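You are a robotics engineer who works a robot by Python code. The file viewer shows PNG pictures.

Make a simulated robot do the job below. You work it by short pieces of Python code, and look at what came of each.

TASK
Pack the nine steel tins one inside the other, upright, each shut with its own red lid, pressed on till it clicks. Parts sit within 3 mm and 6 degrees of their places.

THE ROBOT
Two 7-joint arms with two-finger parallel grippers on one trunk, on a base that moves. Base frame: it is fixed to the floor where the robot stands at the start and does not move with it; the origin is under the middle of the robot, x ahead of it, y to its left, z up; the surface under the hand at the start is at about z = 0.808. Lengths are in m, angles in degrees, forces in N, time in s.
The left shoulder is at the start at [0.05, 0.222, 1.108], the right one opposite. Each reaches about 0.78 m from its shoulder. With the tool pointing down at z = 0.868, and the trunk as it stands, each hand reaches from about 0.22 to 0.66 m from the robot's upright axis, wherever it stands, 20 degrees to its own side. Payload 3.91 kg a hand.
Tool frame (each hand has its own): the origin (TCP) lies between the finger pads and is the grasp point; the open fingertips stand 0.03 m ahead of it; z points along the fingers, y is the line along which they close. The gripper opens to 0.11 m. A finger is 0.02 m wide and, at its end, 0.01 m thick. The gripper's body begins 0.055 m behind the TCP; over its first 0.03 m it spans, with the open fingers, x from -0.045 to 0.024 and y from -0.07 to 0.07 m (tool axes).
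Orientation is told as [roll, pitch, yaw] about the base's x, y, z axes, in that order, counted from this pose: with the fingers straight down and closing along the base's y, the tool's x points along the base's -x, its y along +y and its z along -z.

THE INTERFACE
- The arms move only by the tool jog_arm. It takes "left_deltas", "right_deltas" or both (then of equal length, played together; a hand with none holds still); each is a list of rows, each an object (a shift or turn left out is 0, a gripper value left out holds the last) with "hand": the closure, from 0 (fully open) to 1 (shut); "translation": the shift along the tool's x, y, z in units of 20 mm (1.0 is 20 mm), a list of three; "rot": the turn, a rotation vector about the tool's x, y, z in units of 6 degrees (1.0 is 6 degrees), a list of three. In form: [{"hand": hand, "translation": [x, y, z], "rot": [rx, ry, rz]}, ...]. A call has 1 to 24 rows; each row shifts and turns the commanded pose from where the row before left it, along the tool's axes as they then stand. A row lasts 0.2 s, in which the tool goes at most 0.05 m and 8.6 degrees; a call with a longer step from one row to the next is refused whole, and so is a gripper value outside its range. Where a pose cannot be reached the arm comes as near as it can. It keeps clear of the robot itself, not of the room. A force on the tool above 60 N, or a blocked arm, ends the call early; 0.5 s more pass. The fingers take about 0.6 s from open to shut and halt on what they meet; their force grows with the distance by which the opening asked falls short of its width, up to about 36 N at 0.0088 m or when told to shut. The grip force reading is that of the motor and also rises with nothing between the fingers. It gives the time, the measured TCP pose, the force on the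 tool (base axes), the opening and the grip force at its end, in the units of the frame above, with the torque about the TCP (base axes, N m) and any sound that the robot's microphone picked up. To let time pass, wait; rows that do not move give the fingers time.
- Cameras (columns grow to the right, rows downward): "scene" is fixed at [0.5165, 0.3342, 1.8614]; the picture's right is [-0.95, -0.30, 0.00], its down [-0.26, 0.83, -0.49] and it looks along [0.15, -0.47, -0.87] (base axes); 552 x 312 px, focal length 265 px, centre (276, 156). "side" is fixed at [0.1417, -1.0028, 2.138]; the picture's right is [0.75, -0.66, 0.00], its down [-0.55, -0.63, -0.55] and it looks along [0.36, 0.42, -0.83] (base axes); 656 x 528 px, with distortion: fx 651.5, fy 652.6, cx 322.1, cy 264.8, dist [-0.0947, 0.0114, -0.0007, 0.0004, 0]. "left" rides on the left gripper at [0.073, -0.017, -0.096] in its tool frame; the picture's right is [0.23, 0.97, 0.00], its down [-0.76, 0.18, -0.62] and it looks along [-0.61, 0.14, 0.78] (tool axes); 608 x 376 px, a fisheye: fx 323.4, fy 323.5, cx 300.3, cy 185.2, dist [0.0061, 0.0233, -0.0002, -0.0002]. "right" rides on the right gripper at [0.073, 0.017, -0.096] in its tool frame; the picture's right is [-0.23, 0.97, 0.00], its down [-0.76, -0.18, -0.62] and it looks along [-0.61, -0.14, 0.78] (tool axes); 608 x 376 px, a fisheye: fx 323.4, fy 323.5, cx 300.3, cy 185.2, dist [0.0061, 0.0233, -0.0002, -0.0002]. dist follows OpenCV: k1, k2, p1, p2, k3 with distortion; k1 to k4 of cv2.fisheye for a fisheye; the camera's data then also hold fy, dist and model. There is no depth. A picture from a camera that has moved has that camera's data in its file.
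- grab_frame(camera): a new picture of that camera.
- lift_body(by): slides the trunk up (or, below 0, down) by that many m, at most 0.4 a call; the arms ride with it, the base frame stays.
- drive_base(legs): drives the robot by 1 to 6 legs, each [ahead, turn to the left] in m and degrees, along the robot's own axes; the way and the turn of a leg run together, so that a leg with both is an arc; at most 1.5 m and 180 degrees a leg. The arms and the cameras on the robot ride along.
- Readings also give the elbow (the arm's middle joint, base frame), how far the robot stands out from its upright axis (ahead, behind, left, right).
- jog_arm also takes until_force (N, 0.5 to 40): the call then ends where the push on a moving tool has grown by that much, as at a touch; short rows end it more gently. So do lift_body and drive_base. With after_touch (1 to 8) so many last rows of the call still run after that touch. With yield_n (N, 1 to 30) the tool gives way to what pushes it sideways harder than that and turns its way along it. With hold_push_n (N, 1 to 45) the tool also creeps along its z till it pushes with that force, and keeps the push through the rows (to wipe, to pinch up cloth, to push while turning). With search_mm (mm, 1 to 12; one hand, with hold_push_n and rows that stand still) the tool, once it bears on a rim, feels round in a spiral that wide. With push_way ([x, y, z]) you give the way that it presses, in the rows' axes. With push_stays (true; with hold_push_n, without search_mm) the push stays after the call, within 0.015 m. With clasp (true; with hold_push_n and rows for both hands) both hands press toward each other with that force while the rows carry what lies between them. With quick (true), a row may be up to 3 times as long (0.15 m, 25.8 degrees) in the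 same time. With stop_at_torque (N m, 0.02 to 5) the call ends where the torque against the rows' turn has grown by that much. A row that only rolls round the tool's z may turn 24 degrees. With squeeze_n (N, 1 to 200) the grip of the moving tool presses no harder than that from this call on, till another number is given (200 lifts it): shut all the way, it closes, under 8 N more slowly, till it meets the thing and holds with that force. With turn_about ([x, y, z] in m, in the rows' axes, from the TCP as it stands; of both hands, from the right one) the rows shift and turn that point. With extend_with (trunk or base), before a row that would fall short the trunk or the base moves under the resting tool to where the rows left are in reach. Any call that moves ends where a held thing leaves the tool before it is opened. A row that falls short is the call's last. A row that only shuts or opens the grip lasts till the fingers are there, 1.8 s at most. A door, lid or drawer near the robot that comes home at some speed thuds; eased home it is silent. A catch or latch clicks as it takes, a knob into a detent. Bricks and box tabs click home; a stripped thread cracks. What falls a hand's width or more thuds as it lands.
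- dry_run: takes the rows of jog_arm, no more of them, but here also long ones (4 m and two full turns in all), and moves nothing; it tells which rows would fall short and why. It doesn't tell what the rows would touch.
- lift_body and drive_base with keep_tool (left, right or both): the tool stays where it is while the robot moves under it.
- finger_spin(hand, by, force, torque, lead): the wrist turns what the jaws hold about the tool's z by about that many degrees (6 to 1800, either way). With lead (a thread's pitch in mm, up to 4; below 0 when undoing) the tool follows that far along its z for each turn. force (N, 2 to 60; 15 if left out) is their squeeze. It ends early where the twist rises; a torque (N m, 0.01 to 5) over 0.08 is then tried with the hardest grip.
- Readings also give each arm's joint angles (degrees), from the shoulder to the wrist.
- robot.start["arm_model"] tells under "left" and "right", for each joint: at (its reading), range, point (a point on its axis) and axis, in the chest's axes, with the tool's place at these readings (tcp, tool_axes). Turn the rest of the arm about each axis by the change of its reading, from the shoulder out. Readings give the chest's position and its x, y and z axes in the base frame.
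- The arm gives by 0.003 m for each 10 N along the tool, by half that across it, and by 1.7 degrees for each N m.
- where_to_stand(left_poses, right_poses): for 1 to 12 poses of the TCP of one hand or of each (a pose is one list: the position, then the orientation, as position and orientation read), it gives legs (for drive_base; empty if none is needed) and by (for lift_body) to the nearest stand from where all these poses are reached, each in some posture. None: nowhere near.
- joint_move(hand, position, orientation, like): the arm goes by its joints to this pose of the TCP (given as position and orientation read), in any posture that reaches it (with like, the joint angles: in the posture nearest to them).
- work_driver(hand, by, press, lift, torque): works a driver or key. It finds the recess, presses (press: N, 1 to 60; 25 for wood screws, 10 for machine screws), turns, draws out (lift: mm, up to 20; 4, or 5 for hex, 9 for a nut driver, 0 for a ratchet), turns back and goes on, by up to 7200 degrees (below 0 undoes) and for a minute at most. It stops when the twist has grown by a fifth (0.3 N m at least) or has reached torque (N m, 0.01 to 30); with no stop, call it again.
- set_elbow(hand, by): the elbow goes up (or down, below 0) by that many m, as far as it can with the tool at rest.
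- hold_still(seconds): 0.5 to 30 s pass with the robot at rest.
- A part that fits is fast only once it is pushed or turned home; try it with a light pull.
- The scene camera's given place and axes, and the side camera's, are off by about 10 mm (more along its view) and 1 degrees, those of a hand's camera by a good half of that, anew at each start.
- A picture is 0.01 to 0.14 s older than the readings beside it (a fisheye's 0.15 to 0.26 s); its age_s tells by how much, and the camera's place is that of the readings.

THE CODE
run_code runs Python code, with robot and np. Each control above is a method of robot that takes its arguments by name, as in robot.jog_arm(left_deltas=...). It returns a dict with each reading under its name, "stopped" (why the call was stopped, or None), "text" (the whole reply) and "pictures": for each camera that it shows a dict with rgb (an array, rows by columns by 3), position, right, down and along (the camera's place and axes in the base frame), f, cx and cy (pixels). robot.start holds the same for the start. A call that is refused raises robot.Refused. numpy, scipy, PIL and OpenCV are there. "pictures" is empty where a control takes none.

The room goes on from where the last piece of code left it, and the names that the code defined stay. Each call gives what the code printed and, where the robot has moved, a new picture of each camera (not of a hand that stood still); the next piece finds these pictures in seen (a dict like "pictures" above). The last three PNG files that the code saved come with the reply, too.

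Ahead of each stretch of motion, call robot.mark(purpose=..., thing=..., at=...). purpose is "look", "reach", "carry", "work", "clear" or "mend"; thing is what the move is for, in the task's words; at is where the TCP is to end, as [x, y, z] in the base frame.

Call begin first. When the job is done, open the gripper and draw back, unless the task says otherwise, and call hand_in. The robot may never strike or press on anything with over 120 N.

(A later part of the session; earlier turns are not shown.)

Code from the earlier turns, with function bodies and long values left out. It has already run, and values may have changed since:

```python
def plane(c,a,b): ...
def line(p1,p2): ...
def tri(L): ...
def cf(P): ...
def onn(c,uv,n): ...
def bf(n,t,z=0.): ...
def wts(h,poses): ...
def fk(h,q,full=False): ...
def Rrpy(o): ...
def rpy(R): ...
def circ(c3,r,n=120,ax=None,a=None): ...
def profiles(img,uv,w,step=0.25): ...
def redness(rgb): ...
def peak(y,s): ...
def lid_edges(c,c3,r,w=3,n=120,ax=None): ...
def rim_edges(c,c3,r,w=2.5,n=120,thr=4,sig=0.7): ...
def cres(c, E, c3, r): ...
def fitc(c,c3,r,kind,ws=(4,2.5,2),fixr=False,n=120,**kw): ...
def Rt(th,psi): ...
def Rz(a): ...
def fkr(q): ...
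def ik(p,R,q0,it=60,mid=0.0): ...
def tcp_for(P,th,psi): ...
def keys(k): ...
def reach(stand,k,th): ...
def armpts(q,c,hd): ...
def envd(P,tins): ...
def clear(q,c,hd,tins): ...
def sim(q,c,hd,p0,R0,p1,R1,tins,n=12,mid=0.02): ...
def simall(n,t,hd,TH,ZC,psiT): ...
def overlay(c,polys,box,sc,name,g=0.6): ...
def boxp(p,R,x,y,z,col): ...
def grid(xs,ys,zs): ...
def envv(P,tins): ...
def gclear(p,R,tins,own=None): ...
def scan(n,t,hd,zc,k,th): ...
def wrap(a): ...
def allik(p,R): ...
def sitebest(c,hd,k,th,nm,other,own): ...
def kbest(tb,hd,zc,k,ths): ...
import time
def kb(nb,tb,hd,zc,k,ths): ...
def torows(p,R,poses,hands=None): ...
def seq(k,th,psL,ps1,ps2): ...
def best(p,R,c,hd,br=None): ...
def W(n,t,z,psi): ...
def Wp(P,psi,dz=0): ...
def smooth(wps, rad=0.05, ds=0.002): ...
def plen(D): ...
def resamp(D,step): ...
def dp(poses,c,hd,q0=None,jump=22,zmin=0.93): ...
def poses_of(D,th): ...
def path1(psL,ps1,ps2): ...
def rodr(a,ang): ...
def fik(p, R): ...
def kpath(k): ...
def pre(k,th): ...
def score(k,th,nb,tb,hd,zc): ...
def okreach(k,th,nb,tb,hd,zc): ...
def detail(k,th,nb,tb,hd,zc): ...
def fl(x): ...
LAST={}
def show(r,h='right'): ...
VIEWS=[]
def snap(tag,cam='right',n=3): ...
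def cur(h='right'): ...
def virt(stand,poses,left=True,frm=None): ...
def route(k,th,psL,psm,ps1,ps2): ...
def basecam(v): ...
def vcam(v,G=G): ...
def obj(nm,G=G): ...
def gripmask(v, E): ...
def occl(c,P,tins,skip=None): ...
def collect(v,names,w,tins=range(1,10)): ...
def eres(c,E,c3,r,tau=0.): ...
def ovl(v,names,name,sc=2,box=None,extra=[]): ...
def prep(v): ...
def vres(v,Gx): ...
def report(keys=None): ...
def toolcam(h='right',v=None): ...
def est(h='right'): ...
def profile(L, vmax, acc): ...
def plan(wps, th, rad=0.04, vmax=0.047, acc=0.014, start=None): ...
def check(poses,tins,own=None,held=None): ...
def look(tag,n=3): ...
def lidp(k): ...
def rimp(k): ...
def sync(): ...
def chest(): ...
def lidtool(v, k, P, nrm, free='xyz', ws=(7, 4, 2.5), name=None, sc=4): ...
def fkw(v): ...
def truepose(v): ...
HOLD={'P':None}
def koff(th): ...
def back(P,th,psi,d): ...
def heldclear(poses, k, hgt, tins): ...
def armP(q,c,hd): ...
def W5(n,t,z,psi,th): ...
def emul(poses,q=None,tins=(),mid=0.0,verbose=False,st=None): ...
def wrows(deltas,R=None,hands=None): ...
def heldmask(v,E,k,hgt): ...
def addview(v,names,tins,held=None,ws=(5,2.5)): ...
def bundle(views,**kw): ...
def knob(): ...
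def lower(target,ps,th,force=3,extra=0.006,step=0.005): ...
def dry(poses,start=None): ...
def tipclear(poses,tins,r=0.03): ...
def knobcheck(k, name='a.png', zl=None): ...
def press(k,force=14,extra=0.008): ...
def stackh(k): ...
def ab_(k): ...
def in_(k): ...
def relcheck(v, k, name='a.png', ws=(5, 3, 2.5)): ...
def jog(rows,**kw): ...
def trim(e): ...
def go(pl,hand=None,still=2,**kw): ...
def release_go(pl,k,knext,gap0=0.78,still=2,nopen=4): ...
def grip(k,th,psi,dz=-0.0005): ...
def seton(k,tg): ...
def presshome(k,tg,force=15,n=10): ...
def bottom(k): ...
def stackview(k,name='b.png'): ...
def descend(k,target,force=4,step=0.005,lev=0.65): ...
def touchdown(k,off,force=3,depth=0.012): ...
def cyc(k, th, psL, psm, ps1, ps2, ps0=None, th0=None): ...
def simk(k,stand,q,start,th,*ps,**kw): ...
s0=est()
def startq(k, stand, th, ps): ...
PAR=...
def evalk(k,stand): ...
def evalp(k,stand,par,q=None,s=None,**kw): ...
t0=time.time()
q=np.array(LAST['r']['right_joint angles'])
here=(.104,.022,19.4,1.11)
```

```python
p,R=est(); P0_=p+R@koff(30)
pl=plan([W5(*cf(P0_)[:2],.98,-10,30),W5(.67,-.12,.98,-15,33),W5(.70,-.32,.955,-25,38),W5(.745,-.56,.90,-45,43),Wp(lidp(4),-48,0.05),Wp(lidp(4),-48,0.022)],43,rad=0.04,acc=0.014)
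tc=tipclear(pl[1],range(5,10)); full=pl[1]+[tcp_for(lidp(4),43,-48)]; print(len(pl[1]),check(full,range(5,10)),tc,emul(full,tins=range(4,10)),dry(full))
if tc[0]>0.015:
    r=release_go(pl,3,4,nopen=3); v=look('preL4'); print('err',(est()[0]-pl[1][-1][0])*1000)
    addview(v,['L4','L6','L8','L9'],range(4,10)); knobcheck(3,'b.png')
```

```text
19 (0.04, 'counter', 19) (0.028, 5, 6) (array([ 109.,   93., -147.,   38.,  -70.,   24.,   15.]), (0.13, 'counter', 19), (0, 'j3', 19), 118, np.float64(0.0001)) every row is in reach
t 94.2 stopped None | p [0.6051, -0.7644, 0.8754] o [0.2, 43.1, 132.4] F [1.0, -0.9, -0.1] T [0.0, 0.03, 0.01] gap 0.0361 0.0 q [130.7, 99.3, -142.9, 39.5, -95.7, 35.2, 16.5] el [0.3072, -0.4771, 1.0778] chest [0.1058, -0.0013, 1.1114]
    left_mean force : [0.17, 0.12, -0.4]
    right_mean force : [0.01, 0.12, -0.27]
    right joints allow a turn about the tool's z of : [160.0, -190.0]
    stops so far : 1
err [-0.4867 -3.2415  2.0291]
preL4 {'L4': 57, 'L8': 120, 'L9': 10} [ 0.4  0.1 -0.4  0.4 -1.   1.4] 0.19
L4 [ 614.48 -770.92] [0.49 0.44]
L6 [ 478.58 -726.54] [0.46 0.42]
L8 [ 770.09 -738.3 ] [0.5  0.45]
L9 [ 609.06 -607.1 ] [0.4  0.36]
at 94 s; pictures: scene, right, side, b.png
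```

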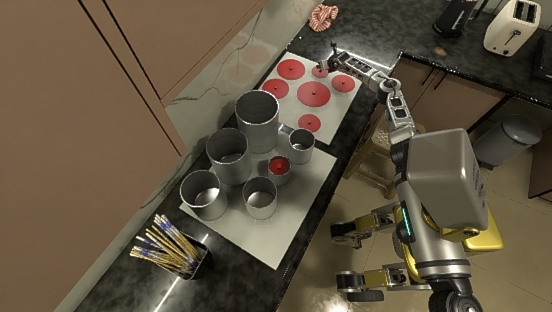

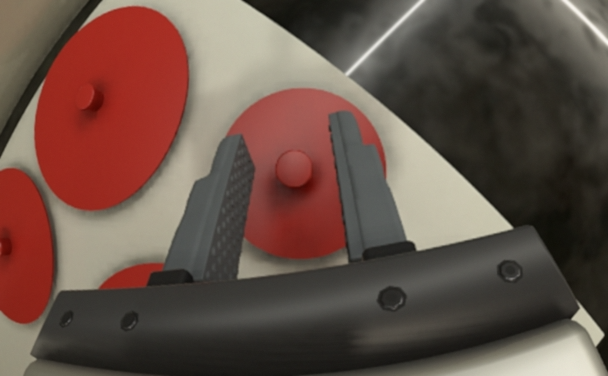

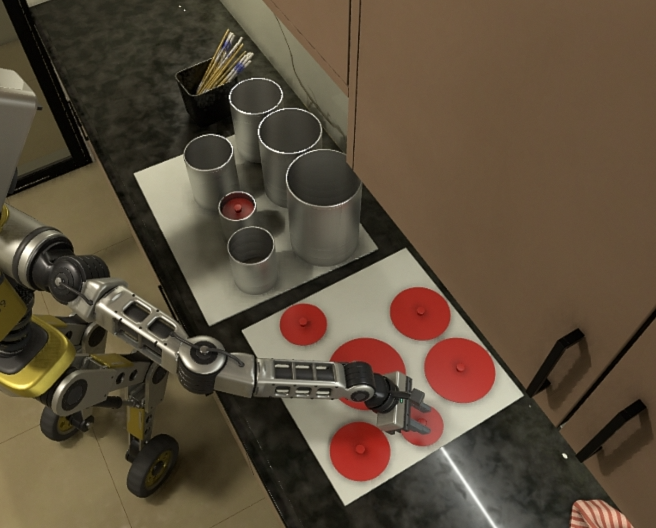

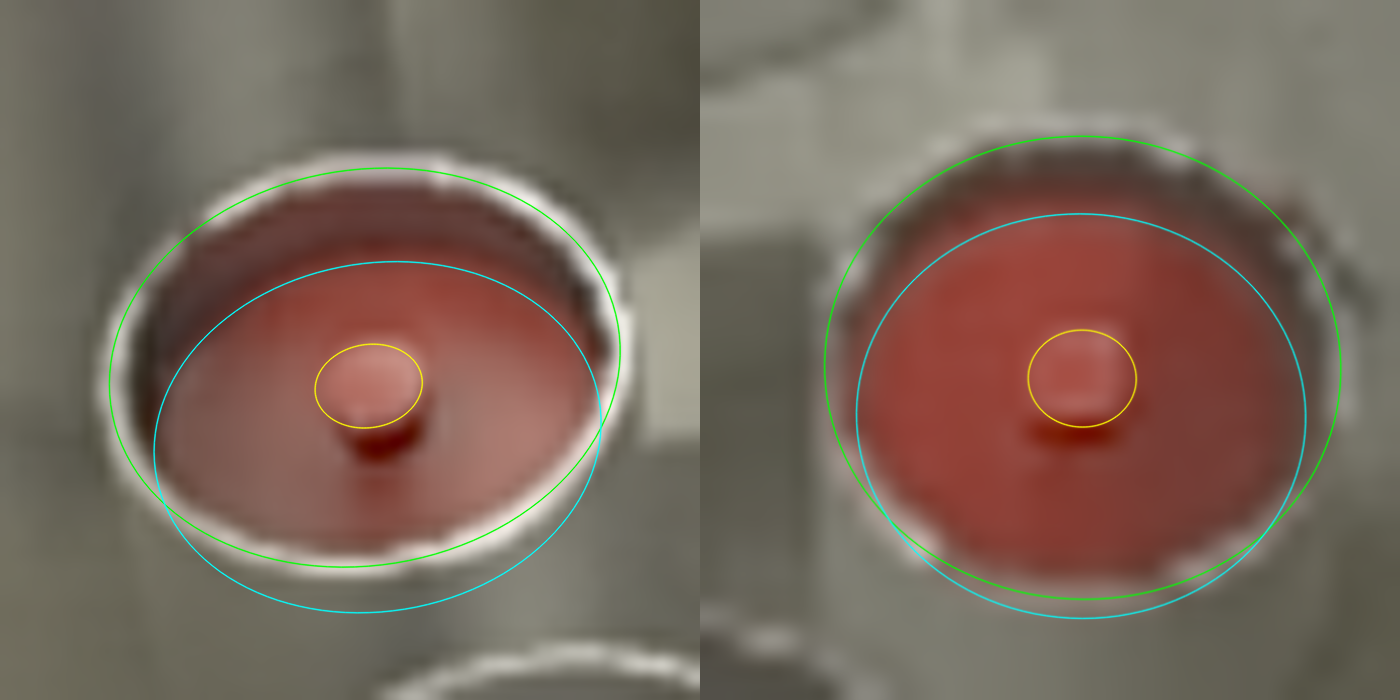

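```python
v=grip(4,43,-48)
k=4; th=43; tg=rimp(4)+[0,0,0.0025]
pl=plan([Wp(lidp(4),-48,0.06),W(.735,-.55,.905,-42),W(.71,-.33,.965,-25),W(.68,-.12,.98,-12),Wp(tg,-5,0.06),Wp(tg,-5,0.011)],th,rad=0.04,acc=0.012)
e1=emul(pl[1],tins=range(k,10)); print(len(pl[1]),check(pl[1],range(k+1,10)),heldclear(pl[1],k,0.009,range(k+1,10)),e1)
for ps2 in (15,30,45):
    pl2=plan([Wp(tg,-5),np.r_[tg[:2],ab_(k)[2]+.014,-5],Wp(ab_(k),ps2,0.014),Wp(in_(k),ps2)],th,rad=0.025,start=pl[1][-1])
    print(ps2,check(pl2[1],range(k+1,10),k+1),emul(pl2[1],e1[0],range(k,10)),dry(pl[1][1::2]+pl2[1]))
```

```text
t 96.1 stopped None | p [0.6063, -0.7603, 0.852] o [0.3, 43.2, 131.7] F [-0.3, 0.3, 0.4] T [0.01, -0.02, -0.04] gap 0.0164 36.2 q [106.0, 91.5, -147.8, 37.5, -65.9, 23.1, 14.6] el [0.3313, -0.4704, 1.0981] chest [0.1068, -0.0002, 1.113]
    left_mean force : [0.0, 0.16, -0.06]
    right_mean force : [0.16, -0.12, 0.27]
    right joints allow a turn about the tool's z of : [160.0, -180.0]
    stops so far : 1
lid in tool [-10.5541   0.4423  31.4264] planned [-11.0715   0.      31.7355] (109, np.float64(0.1735549951760449)) world [ 0.1852 -0.1058  0.3766]
19 (0.048, 'T5', 18) (0.012, 9, 13) (array([  97.,   63., -101.,  130., -133.,   87.,   95.]), (0.125, 'T5', 18), (6, 'j3', 0), 118, np.float64(0.0001))
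15 (0.036, 'T5', 11) (array([ 104.,  110., -106.,  141., -123.,   58.,   43.]), (0.123, 'T5', 11), (3, 'j4', 9), 110, np.float64(0.0001)) every row is in reach
30 (0.036, 'T5', 12) (array([ 106.,  114., -106.,  135., -106.,   51.,   15.]), (0.123, 'T5', 12), (8, 'j4', 11), 114, np.float64(0.0001)) every row is in reach
45 (0.036, 'T5', 14) (array([ 107.,  113., -106.,  127.,  -86.,   51.,  -14.]), (0.123, 'T5', 14), (14, 'j4', 0), 113, np.float64(0.0001)) every row is in reach
at 96 s; pictures: scene, right, side, a.png
```

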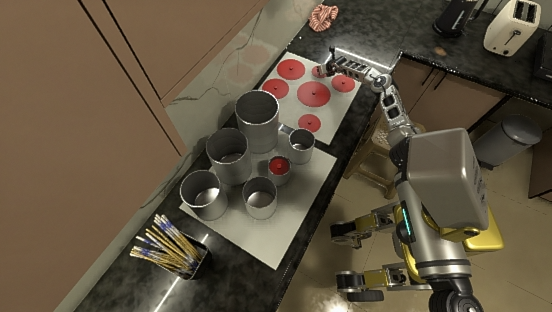

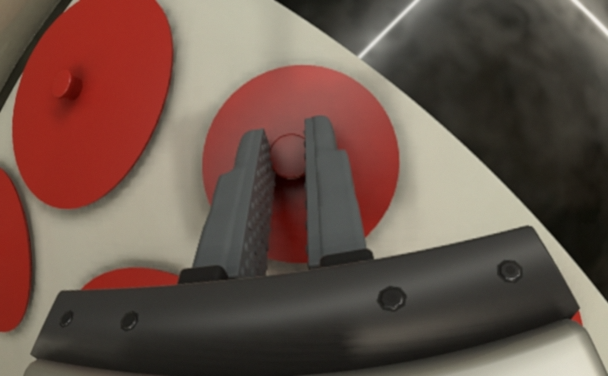

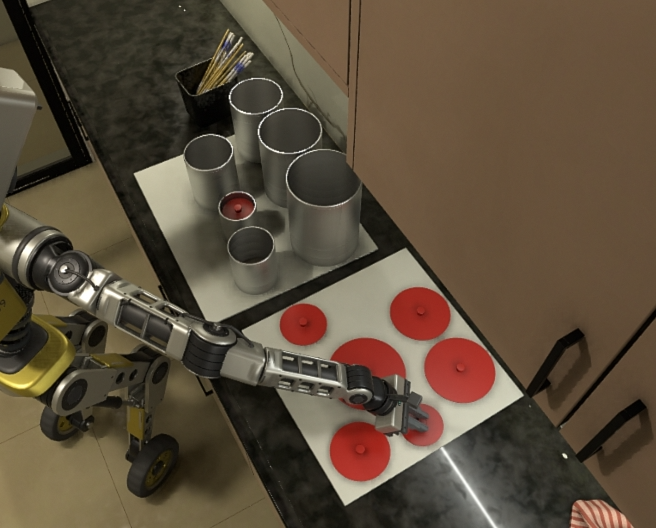

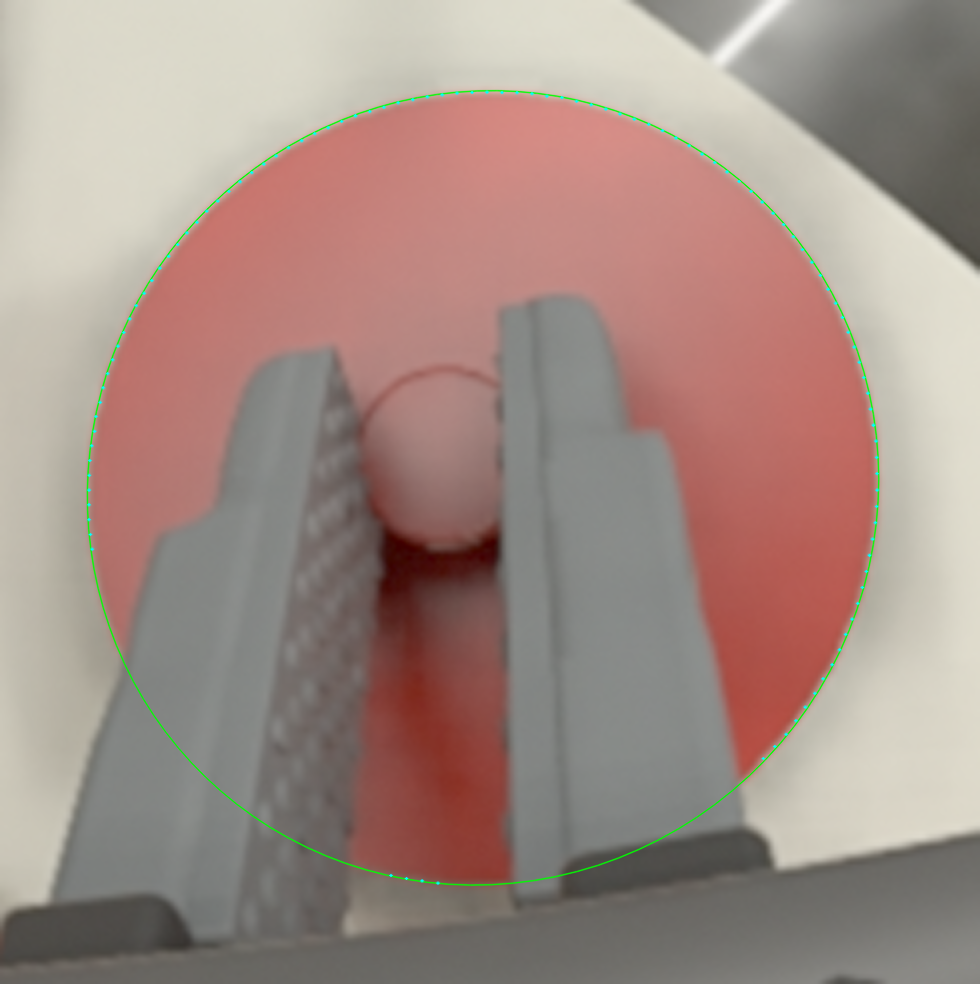

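```python
pl=plan([Wp(lidp(4),-48,0.06),W(.73,-.55,.905,-42),W5(.69,-.33,.97,-25,38),W5(.662,-.12,.985,-12,36),Wp(tg,-5,0.06),Wp(tg,-5,0.011)],th,rad=0.04,acc=0.012)
hc=heldclear(pl[1],k,0.015,range(k+1,10)); print(len(pl[1]),check(pl[1],range(k+1,10)),hc,emul(pl[1],tins=range(k,10)))
if hc[0]>0.018:
    robot.mark(purpose='carry',thing='lid of tin 4 (from the smallest)',at=fl(pl[1][-1][0]))
    r=go(pl); v=look('hovT4'); print(lidtool(v,4,HOLD['P'],HOLD['up'],'xyzt'),HOLD); e=seton(4,tg)
    if e[2]<0.003: r=presshome(4,tg)
```

```text
19 (0.048, 'T5', 18) (0.019, 5, 11) (array([  95.,   63.,  -98.,  130., -134.,   88.,   94.]), (0.123, 'T5', 18), (6, 'j3', 0), 119, np.float64(0.0001))
t 100.6 stopped None | p [0.622, -0.109, 0.9692] o [-0.7, 43.0, 175.0] F [-0.2, 0.3, 0.3] T [-0.02, -0.01, 0.01] gap 0.0163 35.9 q [92.6, 63.3, -93.1, 130.3, -132.7, 89.4, 91.9] el [0.4534, -0.3869, 1.1126] chest [0.1056, -0.0004, 1.1094]
    left_mean force : [0.09, 0.05, -0.08]
    right_mean force : [-0.36, 0.12, -0.57]
    right joints allow a turn about the tool's z of : [120.0, -280.0]
    stops so far : 1
(array([-0.0107,  0.0003,  0.0313]), array([ 0.6807, -0.0039, -0.7325]), 109, np.float64(0.2924334930817363)) {'P': array([-0.0106,  0.0004,  0.0314]), 'up': array([ 0.6849,  0.0033, -0.7287])}
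hover error [  2.8015  -1.7937 -16.6951] level 0.6593990826419833
t 103.7 stopped stopped in row 13 (right hand): the force on the tool changed by as much as was asked; the commanded pose now lies on the row's line, as far along as the tool got | p [0.6258, -0.1112, 0.9553] o [-0.5, 43.0, 175.0] F [-0.8, -0.5, 1.0] T [-0.02, 0.0, 0.01] gap 0.0163 35.8 q [90.4, 63.7, -94.0, 129.8, -135.3, 87.7, 92.3] el [0.4545, -0.3884, 1.1108] chest [0.1055, -0.0004, 1.1094]
    right joints allow a turn about the tool's z of : [120.0, -280.0]
    stops so far : 1
    stopped in row 13 (right hand) : the force on the tool changed by as much as was asked; the commanded pose now lies on the row's line, as far along as the tool got
touch: lid - seat [ 0.2202 -0.8346  2.4319] None
t 105.8 stopped stopped in row 8 (right hand): the force on the tool changed by as much as was asked; the commanded pose now lies on the row's line, as far along as the tool got | p [0.6258, -0.1114, 0.9529] o [-0.4, 43.7, 175.1] F [-0.1, -0.5, 2.6] T [0.03, -0.11, 0.04] gap 0.0163 36.1 q [89.7, 63.5, -93.9, 129.8, -136.4, 87.9, 92.7] el [0.4545, -0.3856, 1.109] chest [0.1053, -0.0003, 1.1092]
    right joints allow a turn about the tool's z of : [120.0, -280.0]
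    heard : snap
    stops so far : 1
    stopped in row 8 (right hand) : the force on the tool changed by as much as was asked; the commanded pose now lies on the row's line, as far along as the tool got
press: lid - seat [ 0.9487 -0.4845  0.4047] heard snap
at 106 s; pictures: scene, right, side
```

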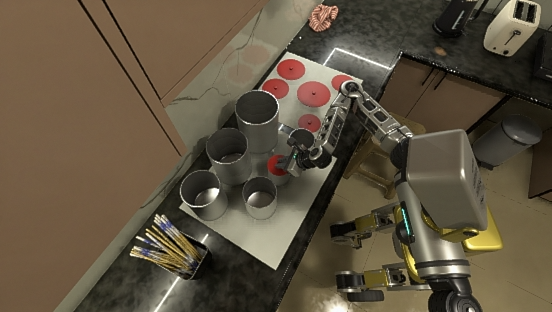

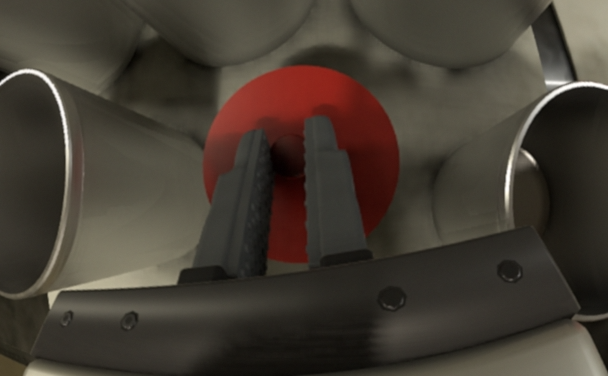

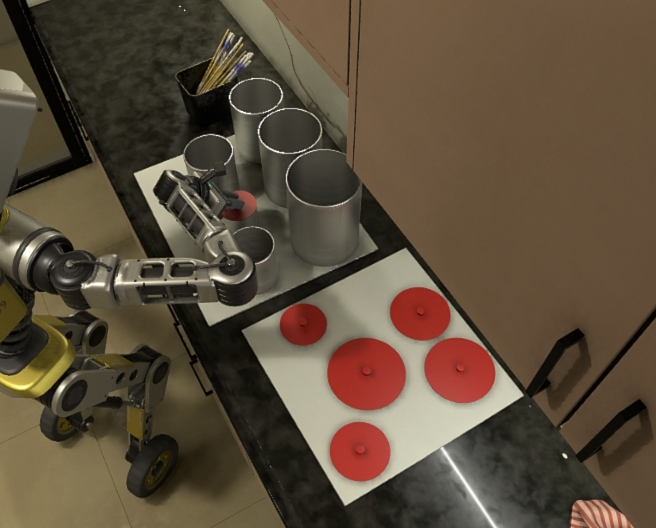

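```python
def afterpress(k):
    v=VIEWS[-1]; o=lidtool(v,k,HOLD['P'],HOLD['up'],'xyzt'); u=est()[1].T@[0,0,1.]; print('lid fit',o,'grip up',HOLD['up'],'press up',u)
    u=u+HOLD['up']; HOLD['up']=u/np.linalg.norm(u); return np.degrees(np.arccos(-HOLD['up'][2]))
th=afterpress(4); ab=ab_(4); inn=in_(4); K=knob(); ps2=35
pl=plan([np.r_[K[:2],ab[2]+.016,0],Wp(ab,ps2,0.018),Wp(ab,ps2)],th,rad=[0.03,0.018],acc=0.011,vmax=0.04); full=pl[1]+[tcp_for((ab+inn)/2,th,ps2),tcp_for(inn,th,ps2)]
hc=heldclear(pl[1],k,stackh(k),range(k+2,10)); h2=heldclear(pl[1][:-2],k,stackh(k),[k+1]); print(th,len(pl[1]),check(full,range(k+1,10),k+1),hc,h2,emul(full,tins=range(k+1,10)),dry(full))
if min(hc[0],h2[0])>0.012:
    robot.mark(purpose='carry',thing='tin 4, shut, with the smaller ones inside',at=fl(full[-1][0]))
    r=go(pl); v=look('abT5'); print('top err',(knob()-ab)*1000,'bottom',(bottom(k)-rimp(k+1))*1000); stackview(k); print(lidtool(v,k,HOLD['P'],HOLD['up'],'xyzt'))
```

```text
lid fit (array([-0.0107,  0.0004,  0.0313]), array([ 0.6923, -0.0123, -0.7215]), 109, np.float64(0.336047096064117)) grip up [ 0.6849  0.0033 -0.7287] press up [ 0.6909 -0.0045 -0.7229]
43.464938545936185 12 (0.035, 'T5', 13) (0.04, 6, 0) (0.024, 5, 6) (array([  98.,  113., -100.,  132.,  -98.,   47.,    5.]), (0.118, 'T5', 0), (11, 'j4', 13), 113, np.float64(0.0001)) every row is in reach
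t 108.8 stopped None | p [0.573, -0.2517, 1.0945] o [-0.7, 43.1, -145.9] F [-0.2, 0.5, -3.3] T [-0.02, 0.02, -0.02] gap 0.016 35.7 q [110.2, 105.2, -78.5, 126.1, -80.9, 75.1, 8.4] el [0.2693, -0.4885, 1.0939] chest [0.1056, -0.0004, 1.1112]
    left_mean force : [0.31, -0.76, -0.19]
    right_mean force : [0.26, 0.21, -2.94]
    right joints allow a turn about the tool's z of : [160.0, -180.0]
    stops so far : 1
top err [ 0.3424 -1.6418 -1.6218] bottom [-0.6742 -1.3644  6.3831]
(array([-0.0107,  0.0006,  0.0319]), array([ 0.6994,  0.0087, -0.7147]), 110, np.float64(0.29052462617127417))
at 109 s; pictures: scene, right, side, b.png
```

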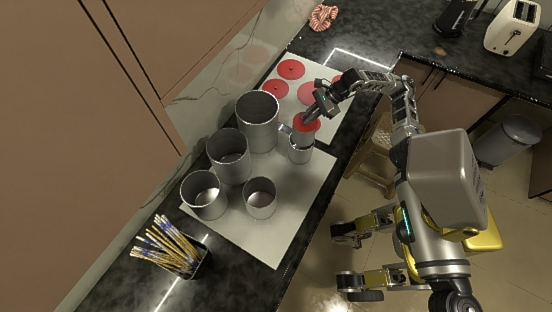

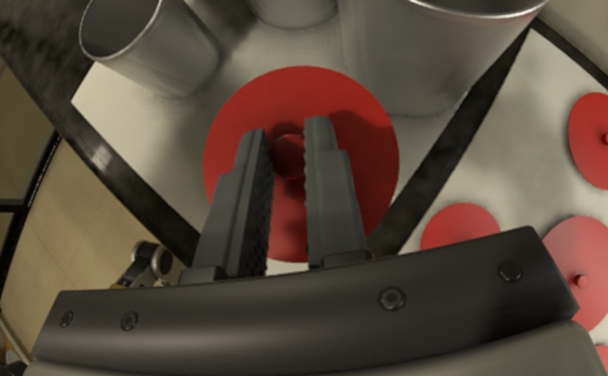

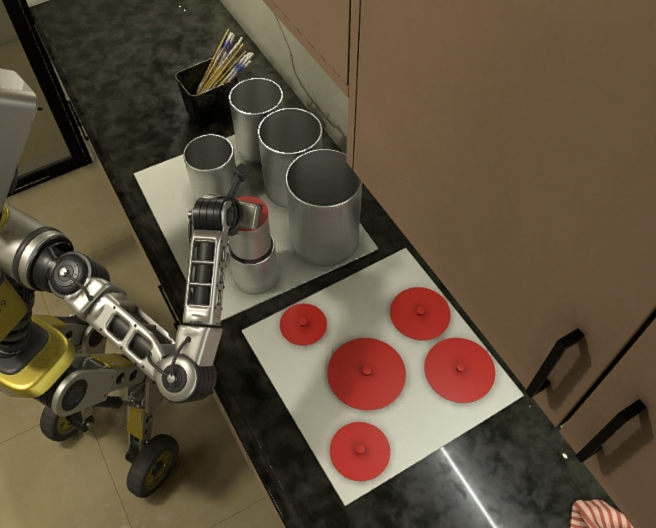

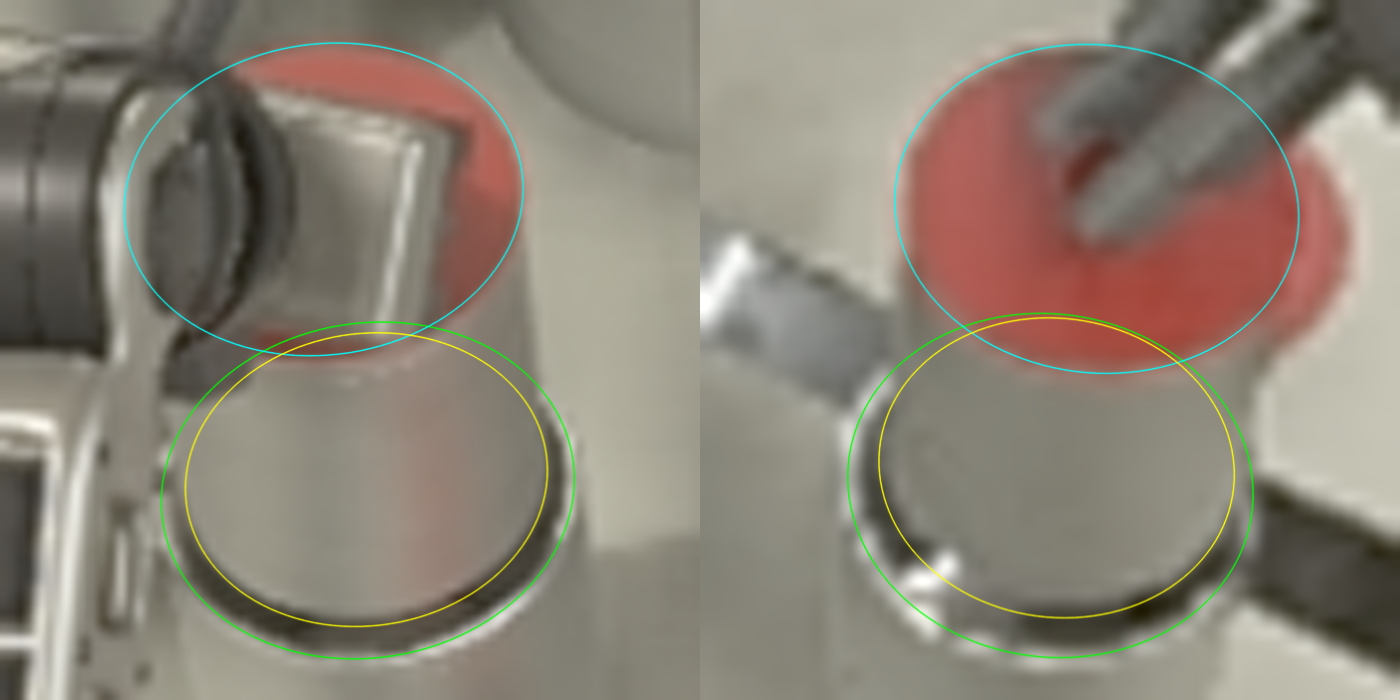

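```python
r=descend(4,inn+[0,0,0.006]); v=look('lowT5'); print((knob()-inn)*1000,'bottom-top',(bottom(4)-knob())*1000); off=relcheck(v,4,'b.png')
if r['stopped'] is None and np.linalg.norm(off[:2])<0.004: off=touchdown(4,off)
```

```text
t 115.0 stopped None | p [0.571, -0.2505, 0.964] o [0.0, 43.3, -145.4] F [0.2, -1.0, -2.9] T [-0.01, 0.06, 0.01] gap 0.016 36.1 q [97.2, 113.3, -96.1, 132.9, -95.9, 49.2, 6.0] el [0.2278, -0.4924, 1.0943] chest [0.1059, -0.001, 1.1055]
    left_mean force : [-0.12, -0.39, 0.02]
    right_mean force : [0.16, 0.27, -3.4]
    right joints allow a turn about the tool's z of : [160.0, -170.0]
    stops so far : 1
[-1.3735  0.0908  7.1752] bottom-top [  -0.1139   -0.2971 -112.4994]
rim pts 83 rim shift [ 0.5 -0.5  1.2] lid slip [-0.3  0.1  0.2] 99 lid - rim [ -1.8   0.6 -13.1]
bottom off [-1.884   0.2852] shift [ 0.9941 -0.1505]
t 116.9 stopped stopped in row 7 (right hand): the force on the tool changed by as much as was asked; the commanded pose now lies on the row's line, as far along as the tool got | p [0.5736, -0.2517, 0.9575] o [0.0, 43.3, -145.4] F [0.8, -0.5, -2.8] T [0.0, 0.05, 0.0] gap 0.016 35.9 q [96.5, 113.1, -97.1, 132.5, -96.7, 47.7, 5.9] el [0.2297, -0.4903, 1.0928] chest [0.1059, -0.001, 1.1054]
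    right joints allow a turn about the tool's z of : [160.0, -170.0]
    stops so far : 1
    stopped in row 7 (right hand) : the force on the tool changed by as much as was asked; the commanded pose now lies on the row's line, as far along as the tool got
knob - target [ 0.2685 -1.0469  0.7867] bottom-top [  -0.1249   -0.2187 -112.4996]
rim pts 92 rim shift [ 0.4 -1.1  1.3] lid slip [-0.3  0.1  0.3] 88 lid - rim [ -0.1   0.  -19.6]
at 117 s; pictures: scene, right, side, b.png, a.png
```

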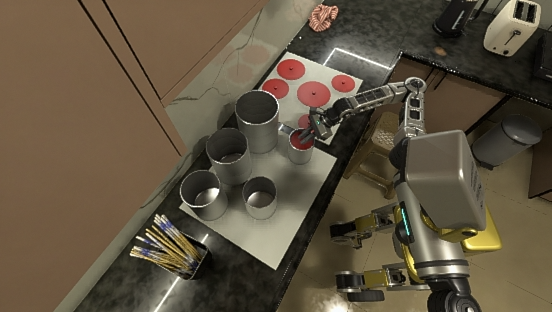

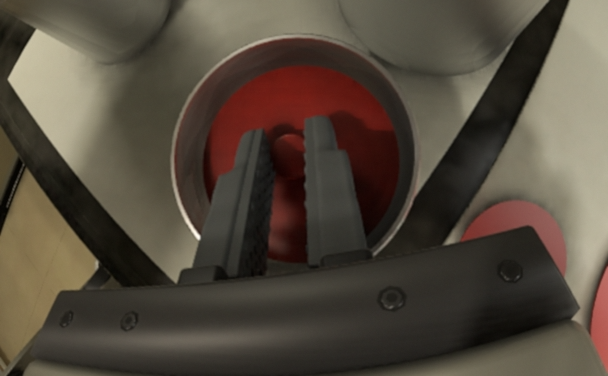

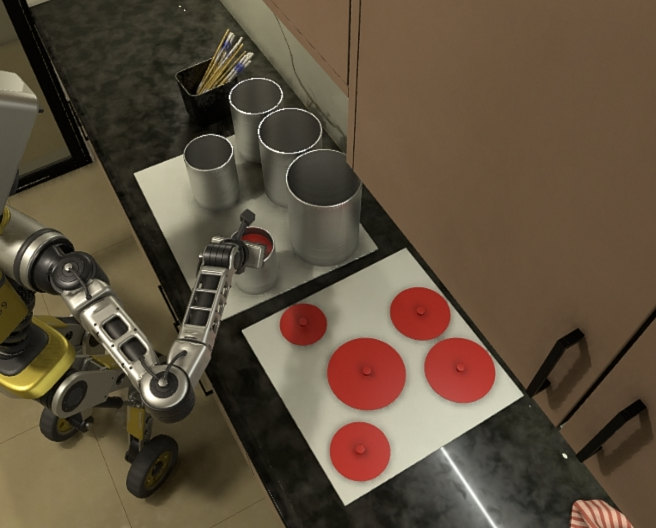

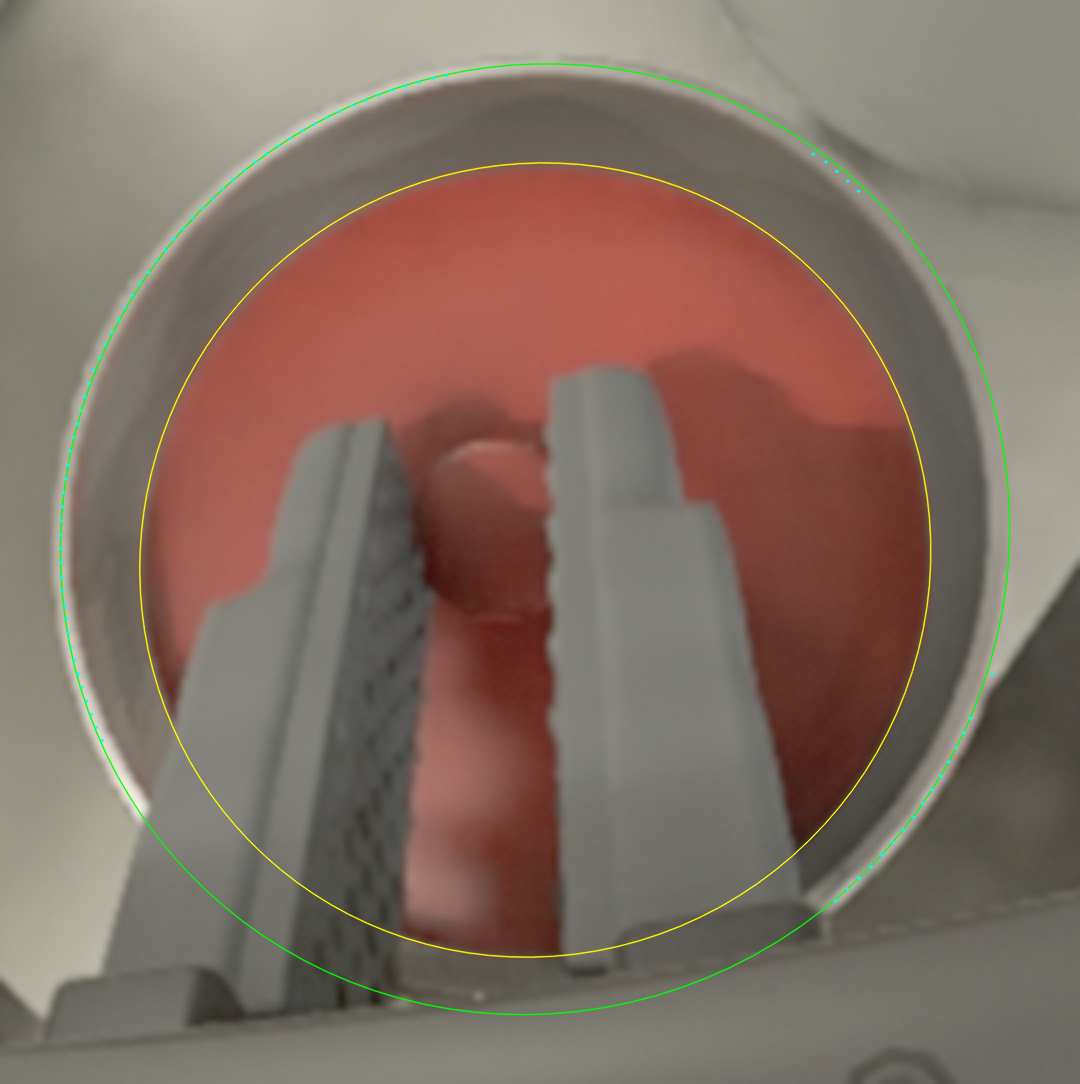

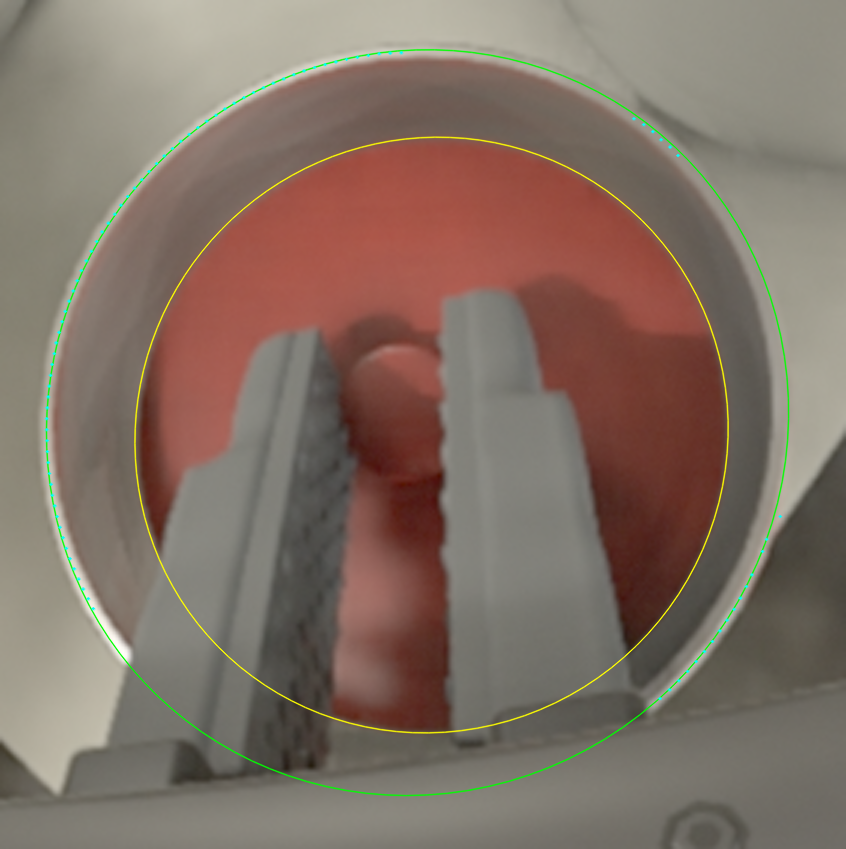

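```python
OFF={1:(-.7,.9),2:(-1,-.7),3:(1.4,.6),4:(-.1,-.4)}
HOLD['P']=None; q=np.array(LAST['r']['right_joint angles']); p,R=est(); cc,hh=chest(); dz=0.07
s1=(p+[0,0,dz],R); stand=(*cf(cc)[:2],hh,cc[2]+dz); P0_=s1[0]+R@koff(43.3); print(stand,cf(P0_))
def k5(th,psL,ps1,ps2):
    L=lidp(5); T=rimp(5)+[0,0,.0025]; st=(bf(stand[0],stand[1],stand[3]),stand[2]); qq=q; s=s1; o=[]
    for w in [[W5(.645,-.25,.985,psL,th),Wp(L,psL,0.08),Wp(L,psL,0.0)],[Wp(L,psL,0.16),Wp(T,ps1,0.04),Wp(T,ps1)],[np.r_[T[:2],ab_(5)[2]+.016,ps1],Wp(ab_(5),ps2,0.018),Wp(in_(5),ps2)]]:
        pl=plan(w,th,rad=0.04,acc=0.02,start=s); s=pl[1][-1]; qq,cl,mm,q2,em=emul(pl[1],qq,range(5,10),st=st); o.append((cl[:2],mm[:2],int(em*1000),check(pl[1],range(5,10),6)[:2]))
    return qq,o
for par in [(30,15,30,25),(30,0,30,25),(35,15,35,30),(25,10,25,20),(30,20,40,35)]: print(par,k5(*par))
```

```text
(np.float64(0.1037457379166643), np.float64(0.021275146629971813), np.float64(19.384415589428333), np.float64(1.1754)) [ 0.6215 -0.1158  0.9957]
(30, 15, 30, 25) (array([  86.,   42.,  -90.,  104., -119.,   72.,   61.]), [((0.138, 'T5'), (12, 'j4'), 0, (0.045, 'counter')), ((0.146, 'T5'), (14, 'j4'), 0, (0.037, 'T5')), ((0.132, 'T6'), (14, 'j4'), 0, (0.04, 'T6'))])
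(30, 0, 30, 25) (array([  86.,   42.,  -90.,  104., -119.,   72.,   61.]), [((0.118, 'T5'), (11, 'j4'), 0, (0.045, 'counter')), ((0.127, 'T5'), (14, 'j4'), 0, (0.037, 'T5')), ((0.132, 'T6'), (14, 'j4'), 0, (0.04, 'T6'))])
(35, 15, 35, 30) (array([  85.,   45.,  -90.,  108., -124.,   67.,   59.]), [((0.144, 'T5'), (12, 'j4'), 0, (0.043, 'counter')), ((0.15, 'T5'), (14, 'j4'), 0, (0.035, 'T5')), ((0.127, 'T6'), (14, 'j4'), 0, (0.035, 'T6'))])
(25, 10, 25, 20) (array([  87.,   39.,  -90.,   99., -114.,   77.,   63.]), [((0.126, 'T5'), (12, 'j4'), 0, (0.047, 'counter')), ((0.136, 'T5'), (15, 'j4'), 0, (0.039, 'T5')), ((0.137, 'T6'), (15, 'j4'), 0, (0.045, 'T6'))])
(30, 20, 40, 35) (array([  86.,   44.,  -90.,  103., -115.,   67.,   48.]), [((0.144, 'T5'), (12, 'j4'), 0, (0.045, 'counter')), ((0.152, 'T5'), (17, 'j4'), 0, (0.037, 'T5')), ((0.132, 'T6'), (17, 'j4'), 0, (0.04, 'T6'))])
at 117 s; pictures: none, as the robot has not moved
```

```python
robot.mark(purpose='clear',thing='tin 4, shut',at=fl(p+[0,0,dz]))
robot.jog_arm(right_deltas=[{'hand':0.74}])
r=robot.lift_body(by=dz); LAST['view']=None; show(r); print('moved',(cur()[0]-p)*1000)
k=5; th=30
pl=plan([W5(.648,-.26,.99,18,32),Wp(lidp(5),15,0.08),Wp(lidp(5),15,0.022)],th,rad=0.05,acc=0.012)
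tc=tipclear(pl[1],range(5,10)); print(len(pl[1]),check(pl[1],range(5,10)),tc,emul(pl[1],tins=range(5,10)))
if tc[0]>0.015:
    robot.mark(purpose='reach',thing='lid of tin 5 (from the smallest)',at=fl(pl[1][-1][0]))
    r=go(pl,hand=0.67); v=look('preL5'); print('err',(est()[0]-pl[1][-1][0])*1000)
    addview(v,['L5','L7','L9'],range(5,10)); knobcheck(4,'b.png')
```

```text
t 118.9 stopped None | p [0.5726, -0.252, 1.0266] o [0.0, 43.3, -145.2] F [-0.2, -0.2, -0.2] T [-0.04, 0.0, -0.02] gap 0.0282 0.0 q [96.3, 113.1, -96.6, 132.5, -96.4, 47.9, 5.9] el [0.2312, -0.4912, 1.1591] chest [0.1067, 0.0004, 1.1736]
    stops so far : 1
moved [ 0.5907 -0.4871 70.2161]
9 (0.067, 'counter', 8) (0.047, 5, 2) (array([  92.,  114., -117.,  106.,  -97.,   36.,   -2.]), (0.147, 'T5', 8), (12, 'j4', 0), 120, np.float64(0.0))
t 121.1 stopped None | p [0.5746, -0.4227, 0.8757] o [0.0, 30.1, -164.9] F [0.0, -0.4, -0.4] T [-0.02, 0.0, -0.01] gap 0.0363 0.0 q [92.8, 113.1, -118.7, 105.6, -97.7, 35.0, -1.8] el [0.2261, -0.4916, 1.165] chest [0.1057, 0.0004, 1.1764]
    left_mean force : [0.09, -0.2, 0.18]
    right_mean force : [0.45, -0.21, -0.26]
    right joints allow a turn about the tool's z of : [180.0, -170.0]
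    stops so far : 1
err [0.0914 1.2647 0.5019]
preL5 {'L5': 82, 'L9': 44} [-0.2  0.1  1.  -0.4 -1.4 -0.4] 0.15
L5 [ 583.5  -421.01] [0.3  0.26]
L7 [ 807.25 -579.09] [0.39 0.36]
L9 [ 609.24 -607.08] [0.36 0.32]
at 121 s; pictures: scene, right, left, side, b.png
```

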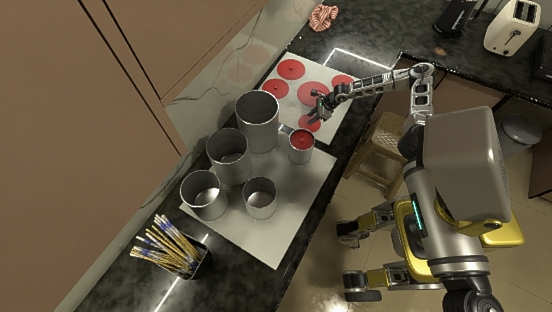

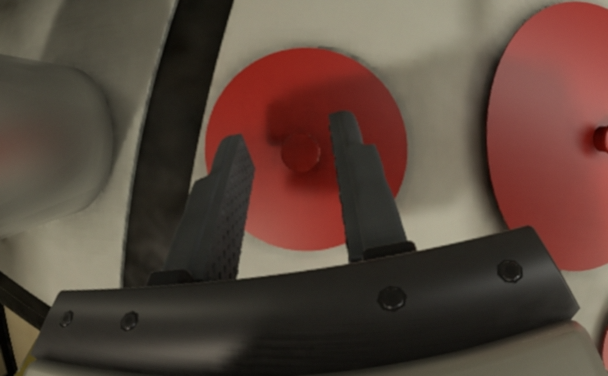

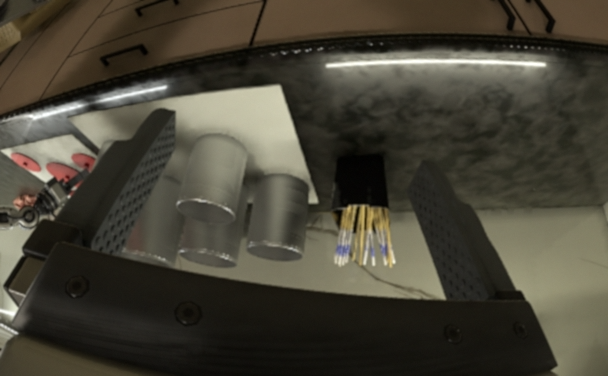

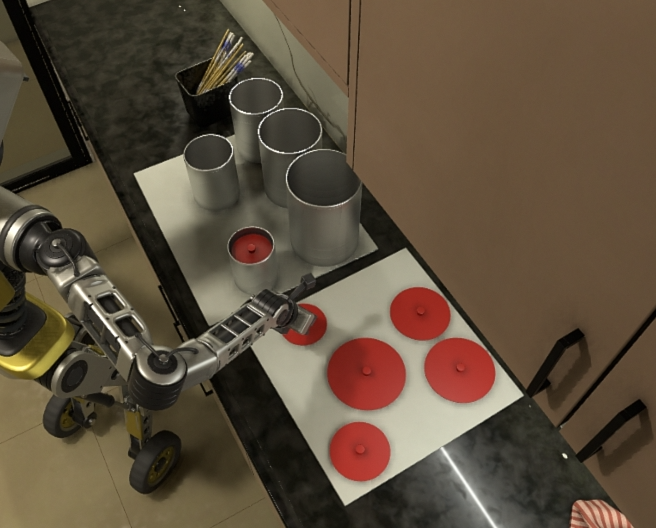

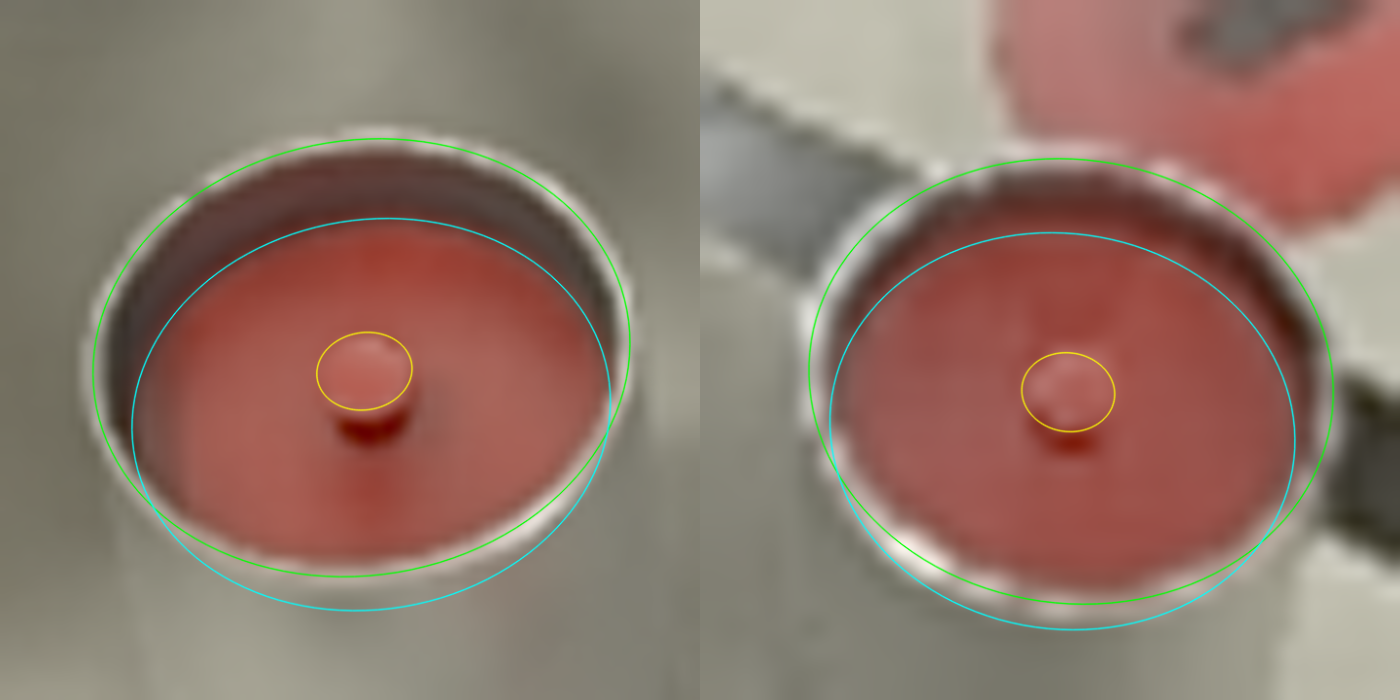

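```python
v=grip(5,30,15)
tg=rimp(5)+[0.0003,-0.0004,0.003]
pl=plan([Wp(lidp(5),18,0.175),Wp(tg,30,0.045),Wp(tg,30,0.012)],th,rad=[0.05,0.03],acc=0.012)
hc=heldclear(pl[1][:-2],k,0.009,range(k,10)); print(len(pl[1]),check(pl[1],range(k,10),k),hc,emul(pl[1],tins=range(k,10)))
if hc[0]>0.015 and 0.014<LAST['r']['right_finger_gap']<0.019:
    robot.mark(purpose='carry',thing='lid of tin 5 (from the smallest)',at=fl(pl[1][-1][0]))
    r=go(pl); v=look('hovT5'); e=seton(5,tg)
    if e[2]<0.003: r=presshome(5,tg)
```

```text
t 122.9 stopped None | p [0.5734, -0.4224, 0.8546] o [-0.6, 29.7, -165.6] F [-0.2, -0.3, 1.6] T [0.05, 0.04, 0.01] gap 0.0164 35.9 q [91.9, 110.7, -122.7, 103.3, -97.4, 30.5, -0.9] el [0.2356, -0.4908, 1.1637] chest [0.1057, 0.0004, 1.1764]
    left_mean force : [-0.17, 0.12, -0.13]
    right_mean force : [0.11, -0.01, 0.24]
    right joints allow a turn about the tool's z of : [180.0, -170.0]
    stops so far : 1
lid in tool [-6.9368  0.3778 33.3646] planned [-8.4019  0.     33.2321] (117, np.float64(0.181878887201038)) world [0.0606 1.725  0.5636]
11 (0.056, 'counter', 0) (0.034, 5, 8) (array([  90.,  104.,  -95.,  130., -102.,   58.,   18.]), (0.142, 'T5', 0), (14, 'j4', 8), 119, np.float64(0.0))
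t 125.6 stopped None | p [0.5742, -0.2484, 0.9922] o [0.2, 30.2, -149.7] F [-0.6, -0.6, 0.0] T [0.02, 0.01, 0.0] gap 0.0164 36.0 q [88.1, 103.5, -92.6, 129.7, -102.0, 57.5, 18.5] el [0.276, -0.488, 1.1729] chest [0.1059, 0.001, 1.1741]
    left_mean force : [0.45, 0.13, -0.13]
    right_mean force : [0.39, 0.28, -0.82]
    right joints allow a turn about the tool's z of : [150.0, -190.0]
    stops so far : 1
hover error [ -0.217    0.3326 -10.7646] level 0.9879202255051994
t 127.7 stopped stopped in row 8 (right hand): the force on the tool changed by as much as was asked; the commanded pose now lies on the row's line, as far along as the tool got | p [0.5754, -0.2474, 0.9816] o [0.2, 30.2, -149.7] F [0.0, 2.1, 0.1] T [0.06, 0.03, 0.06] gap 0.0164 36.1 q [86.9, 103.6, -93.7, 129.6, -103.3, 55.5, 18.8] el [0.276, -0.488, 1.1729] chest [0.1059, 0.0012, 1.1741]
    right joints allow a turn about the tool's z of : [150.0, -190.0]
    stops so far : 1
    stopped in row 8 (right hand) : the force on the tool changed by as much as was asked; the commanded pose now lies on the row's line, as far along as the tool got
touch: lid - seat [0.2499 0.6444 0.873 ] None
t 129.8 stopped stopped in row 8 (right hand): the force on the tool changed by as much as was asked; the commanded pose now lies on the row's line, as far along as the tool got | p [0.5741, -0.2481, 0.9802] o [0.3, 30.6, -149.8] F [-0.8, 0.0, 3.8] T [0.04, -0.1, 0.02] gap 0.0164 36.0 q [86.3, 103.7, -93.8, 129.7, -104.0, 54.6, 19.2] el [0.2735, -0.4865, 1.1762] chest [0.1056, 0.0012, 1.174]
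    right joints allow a turn about the tool's z of : [150.0, -190.0]
    heard : snap
    stops so far : 1
    stopped in row 8 (right hand) : the force on the tool changed by as much as was asked; the commanded pose now lies on the row's line, as far along as the tool got
press: lid - seat [ 0.0802 -0.3009 -0.8232] heard snap
at 130 s; pictures: scene, right, side, a.png
```

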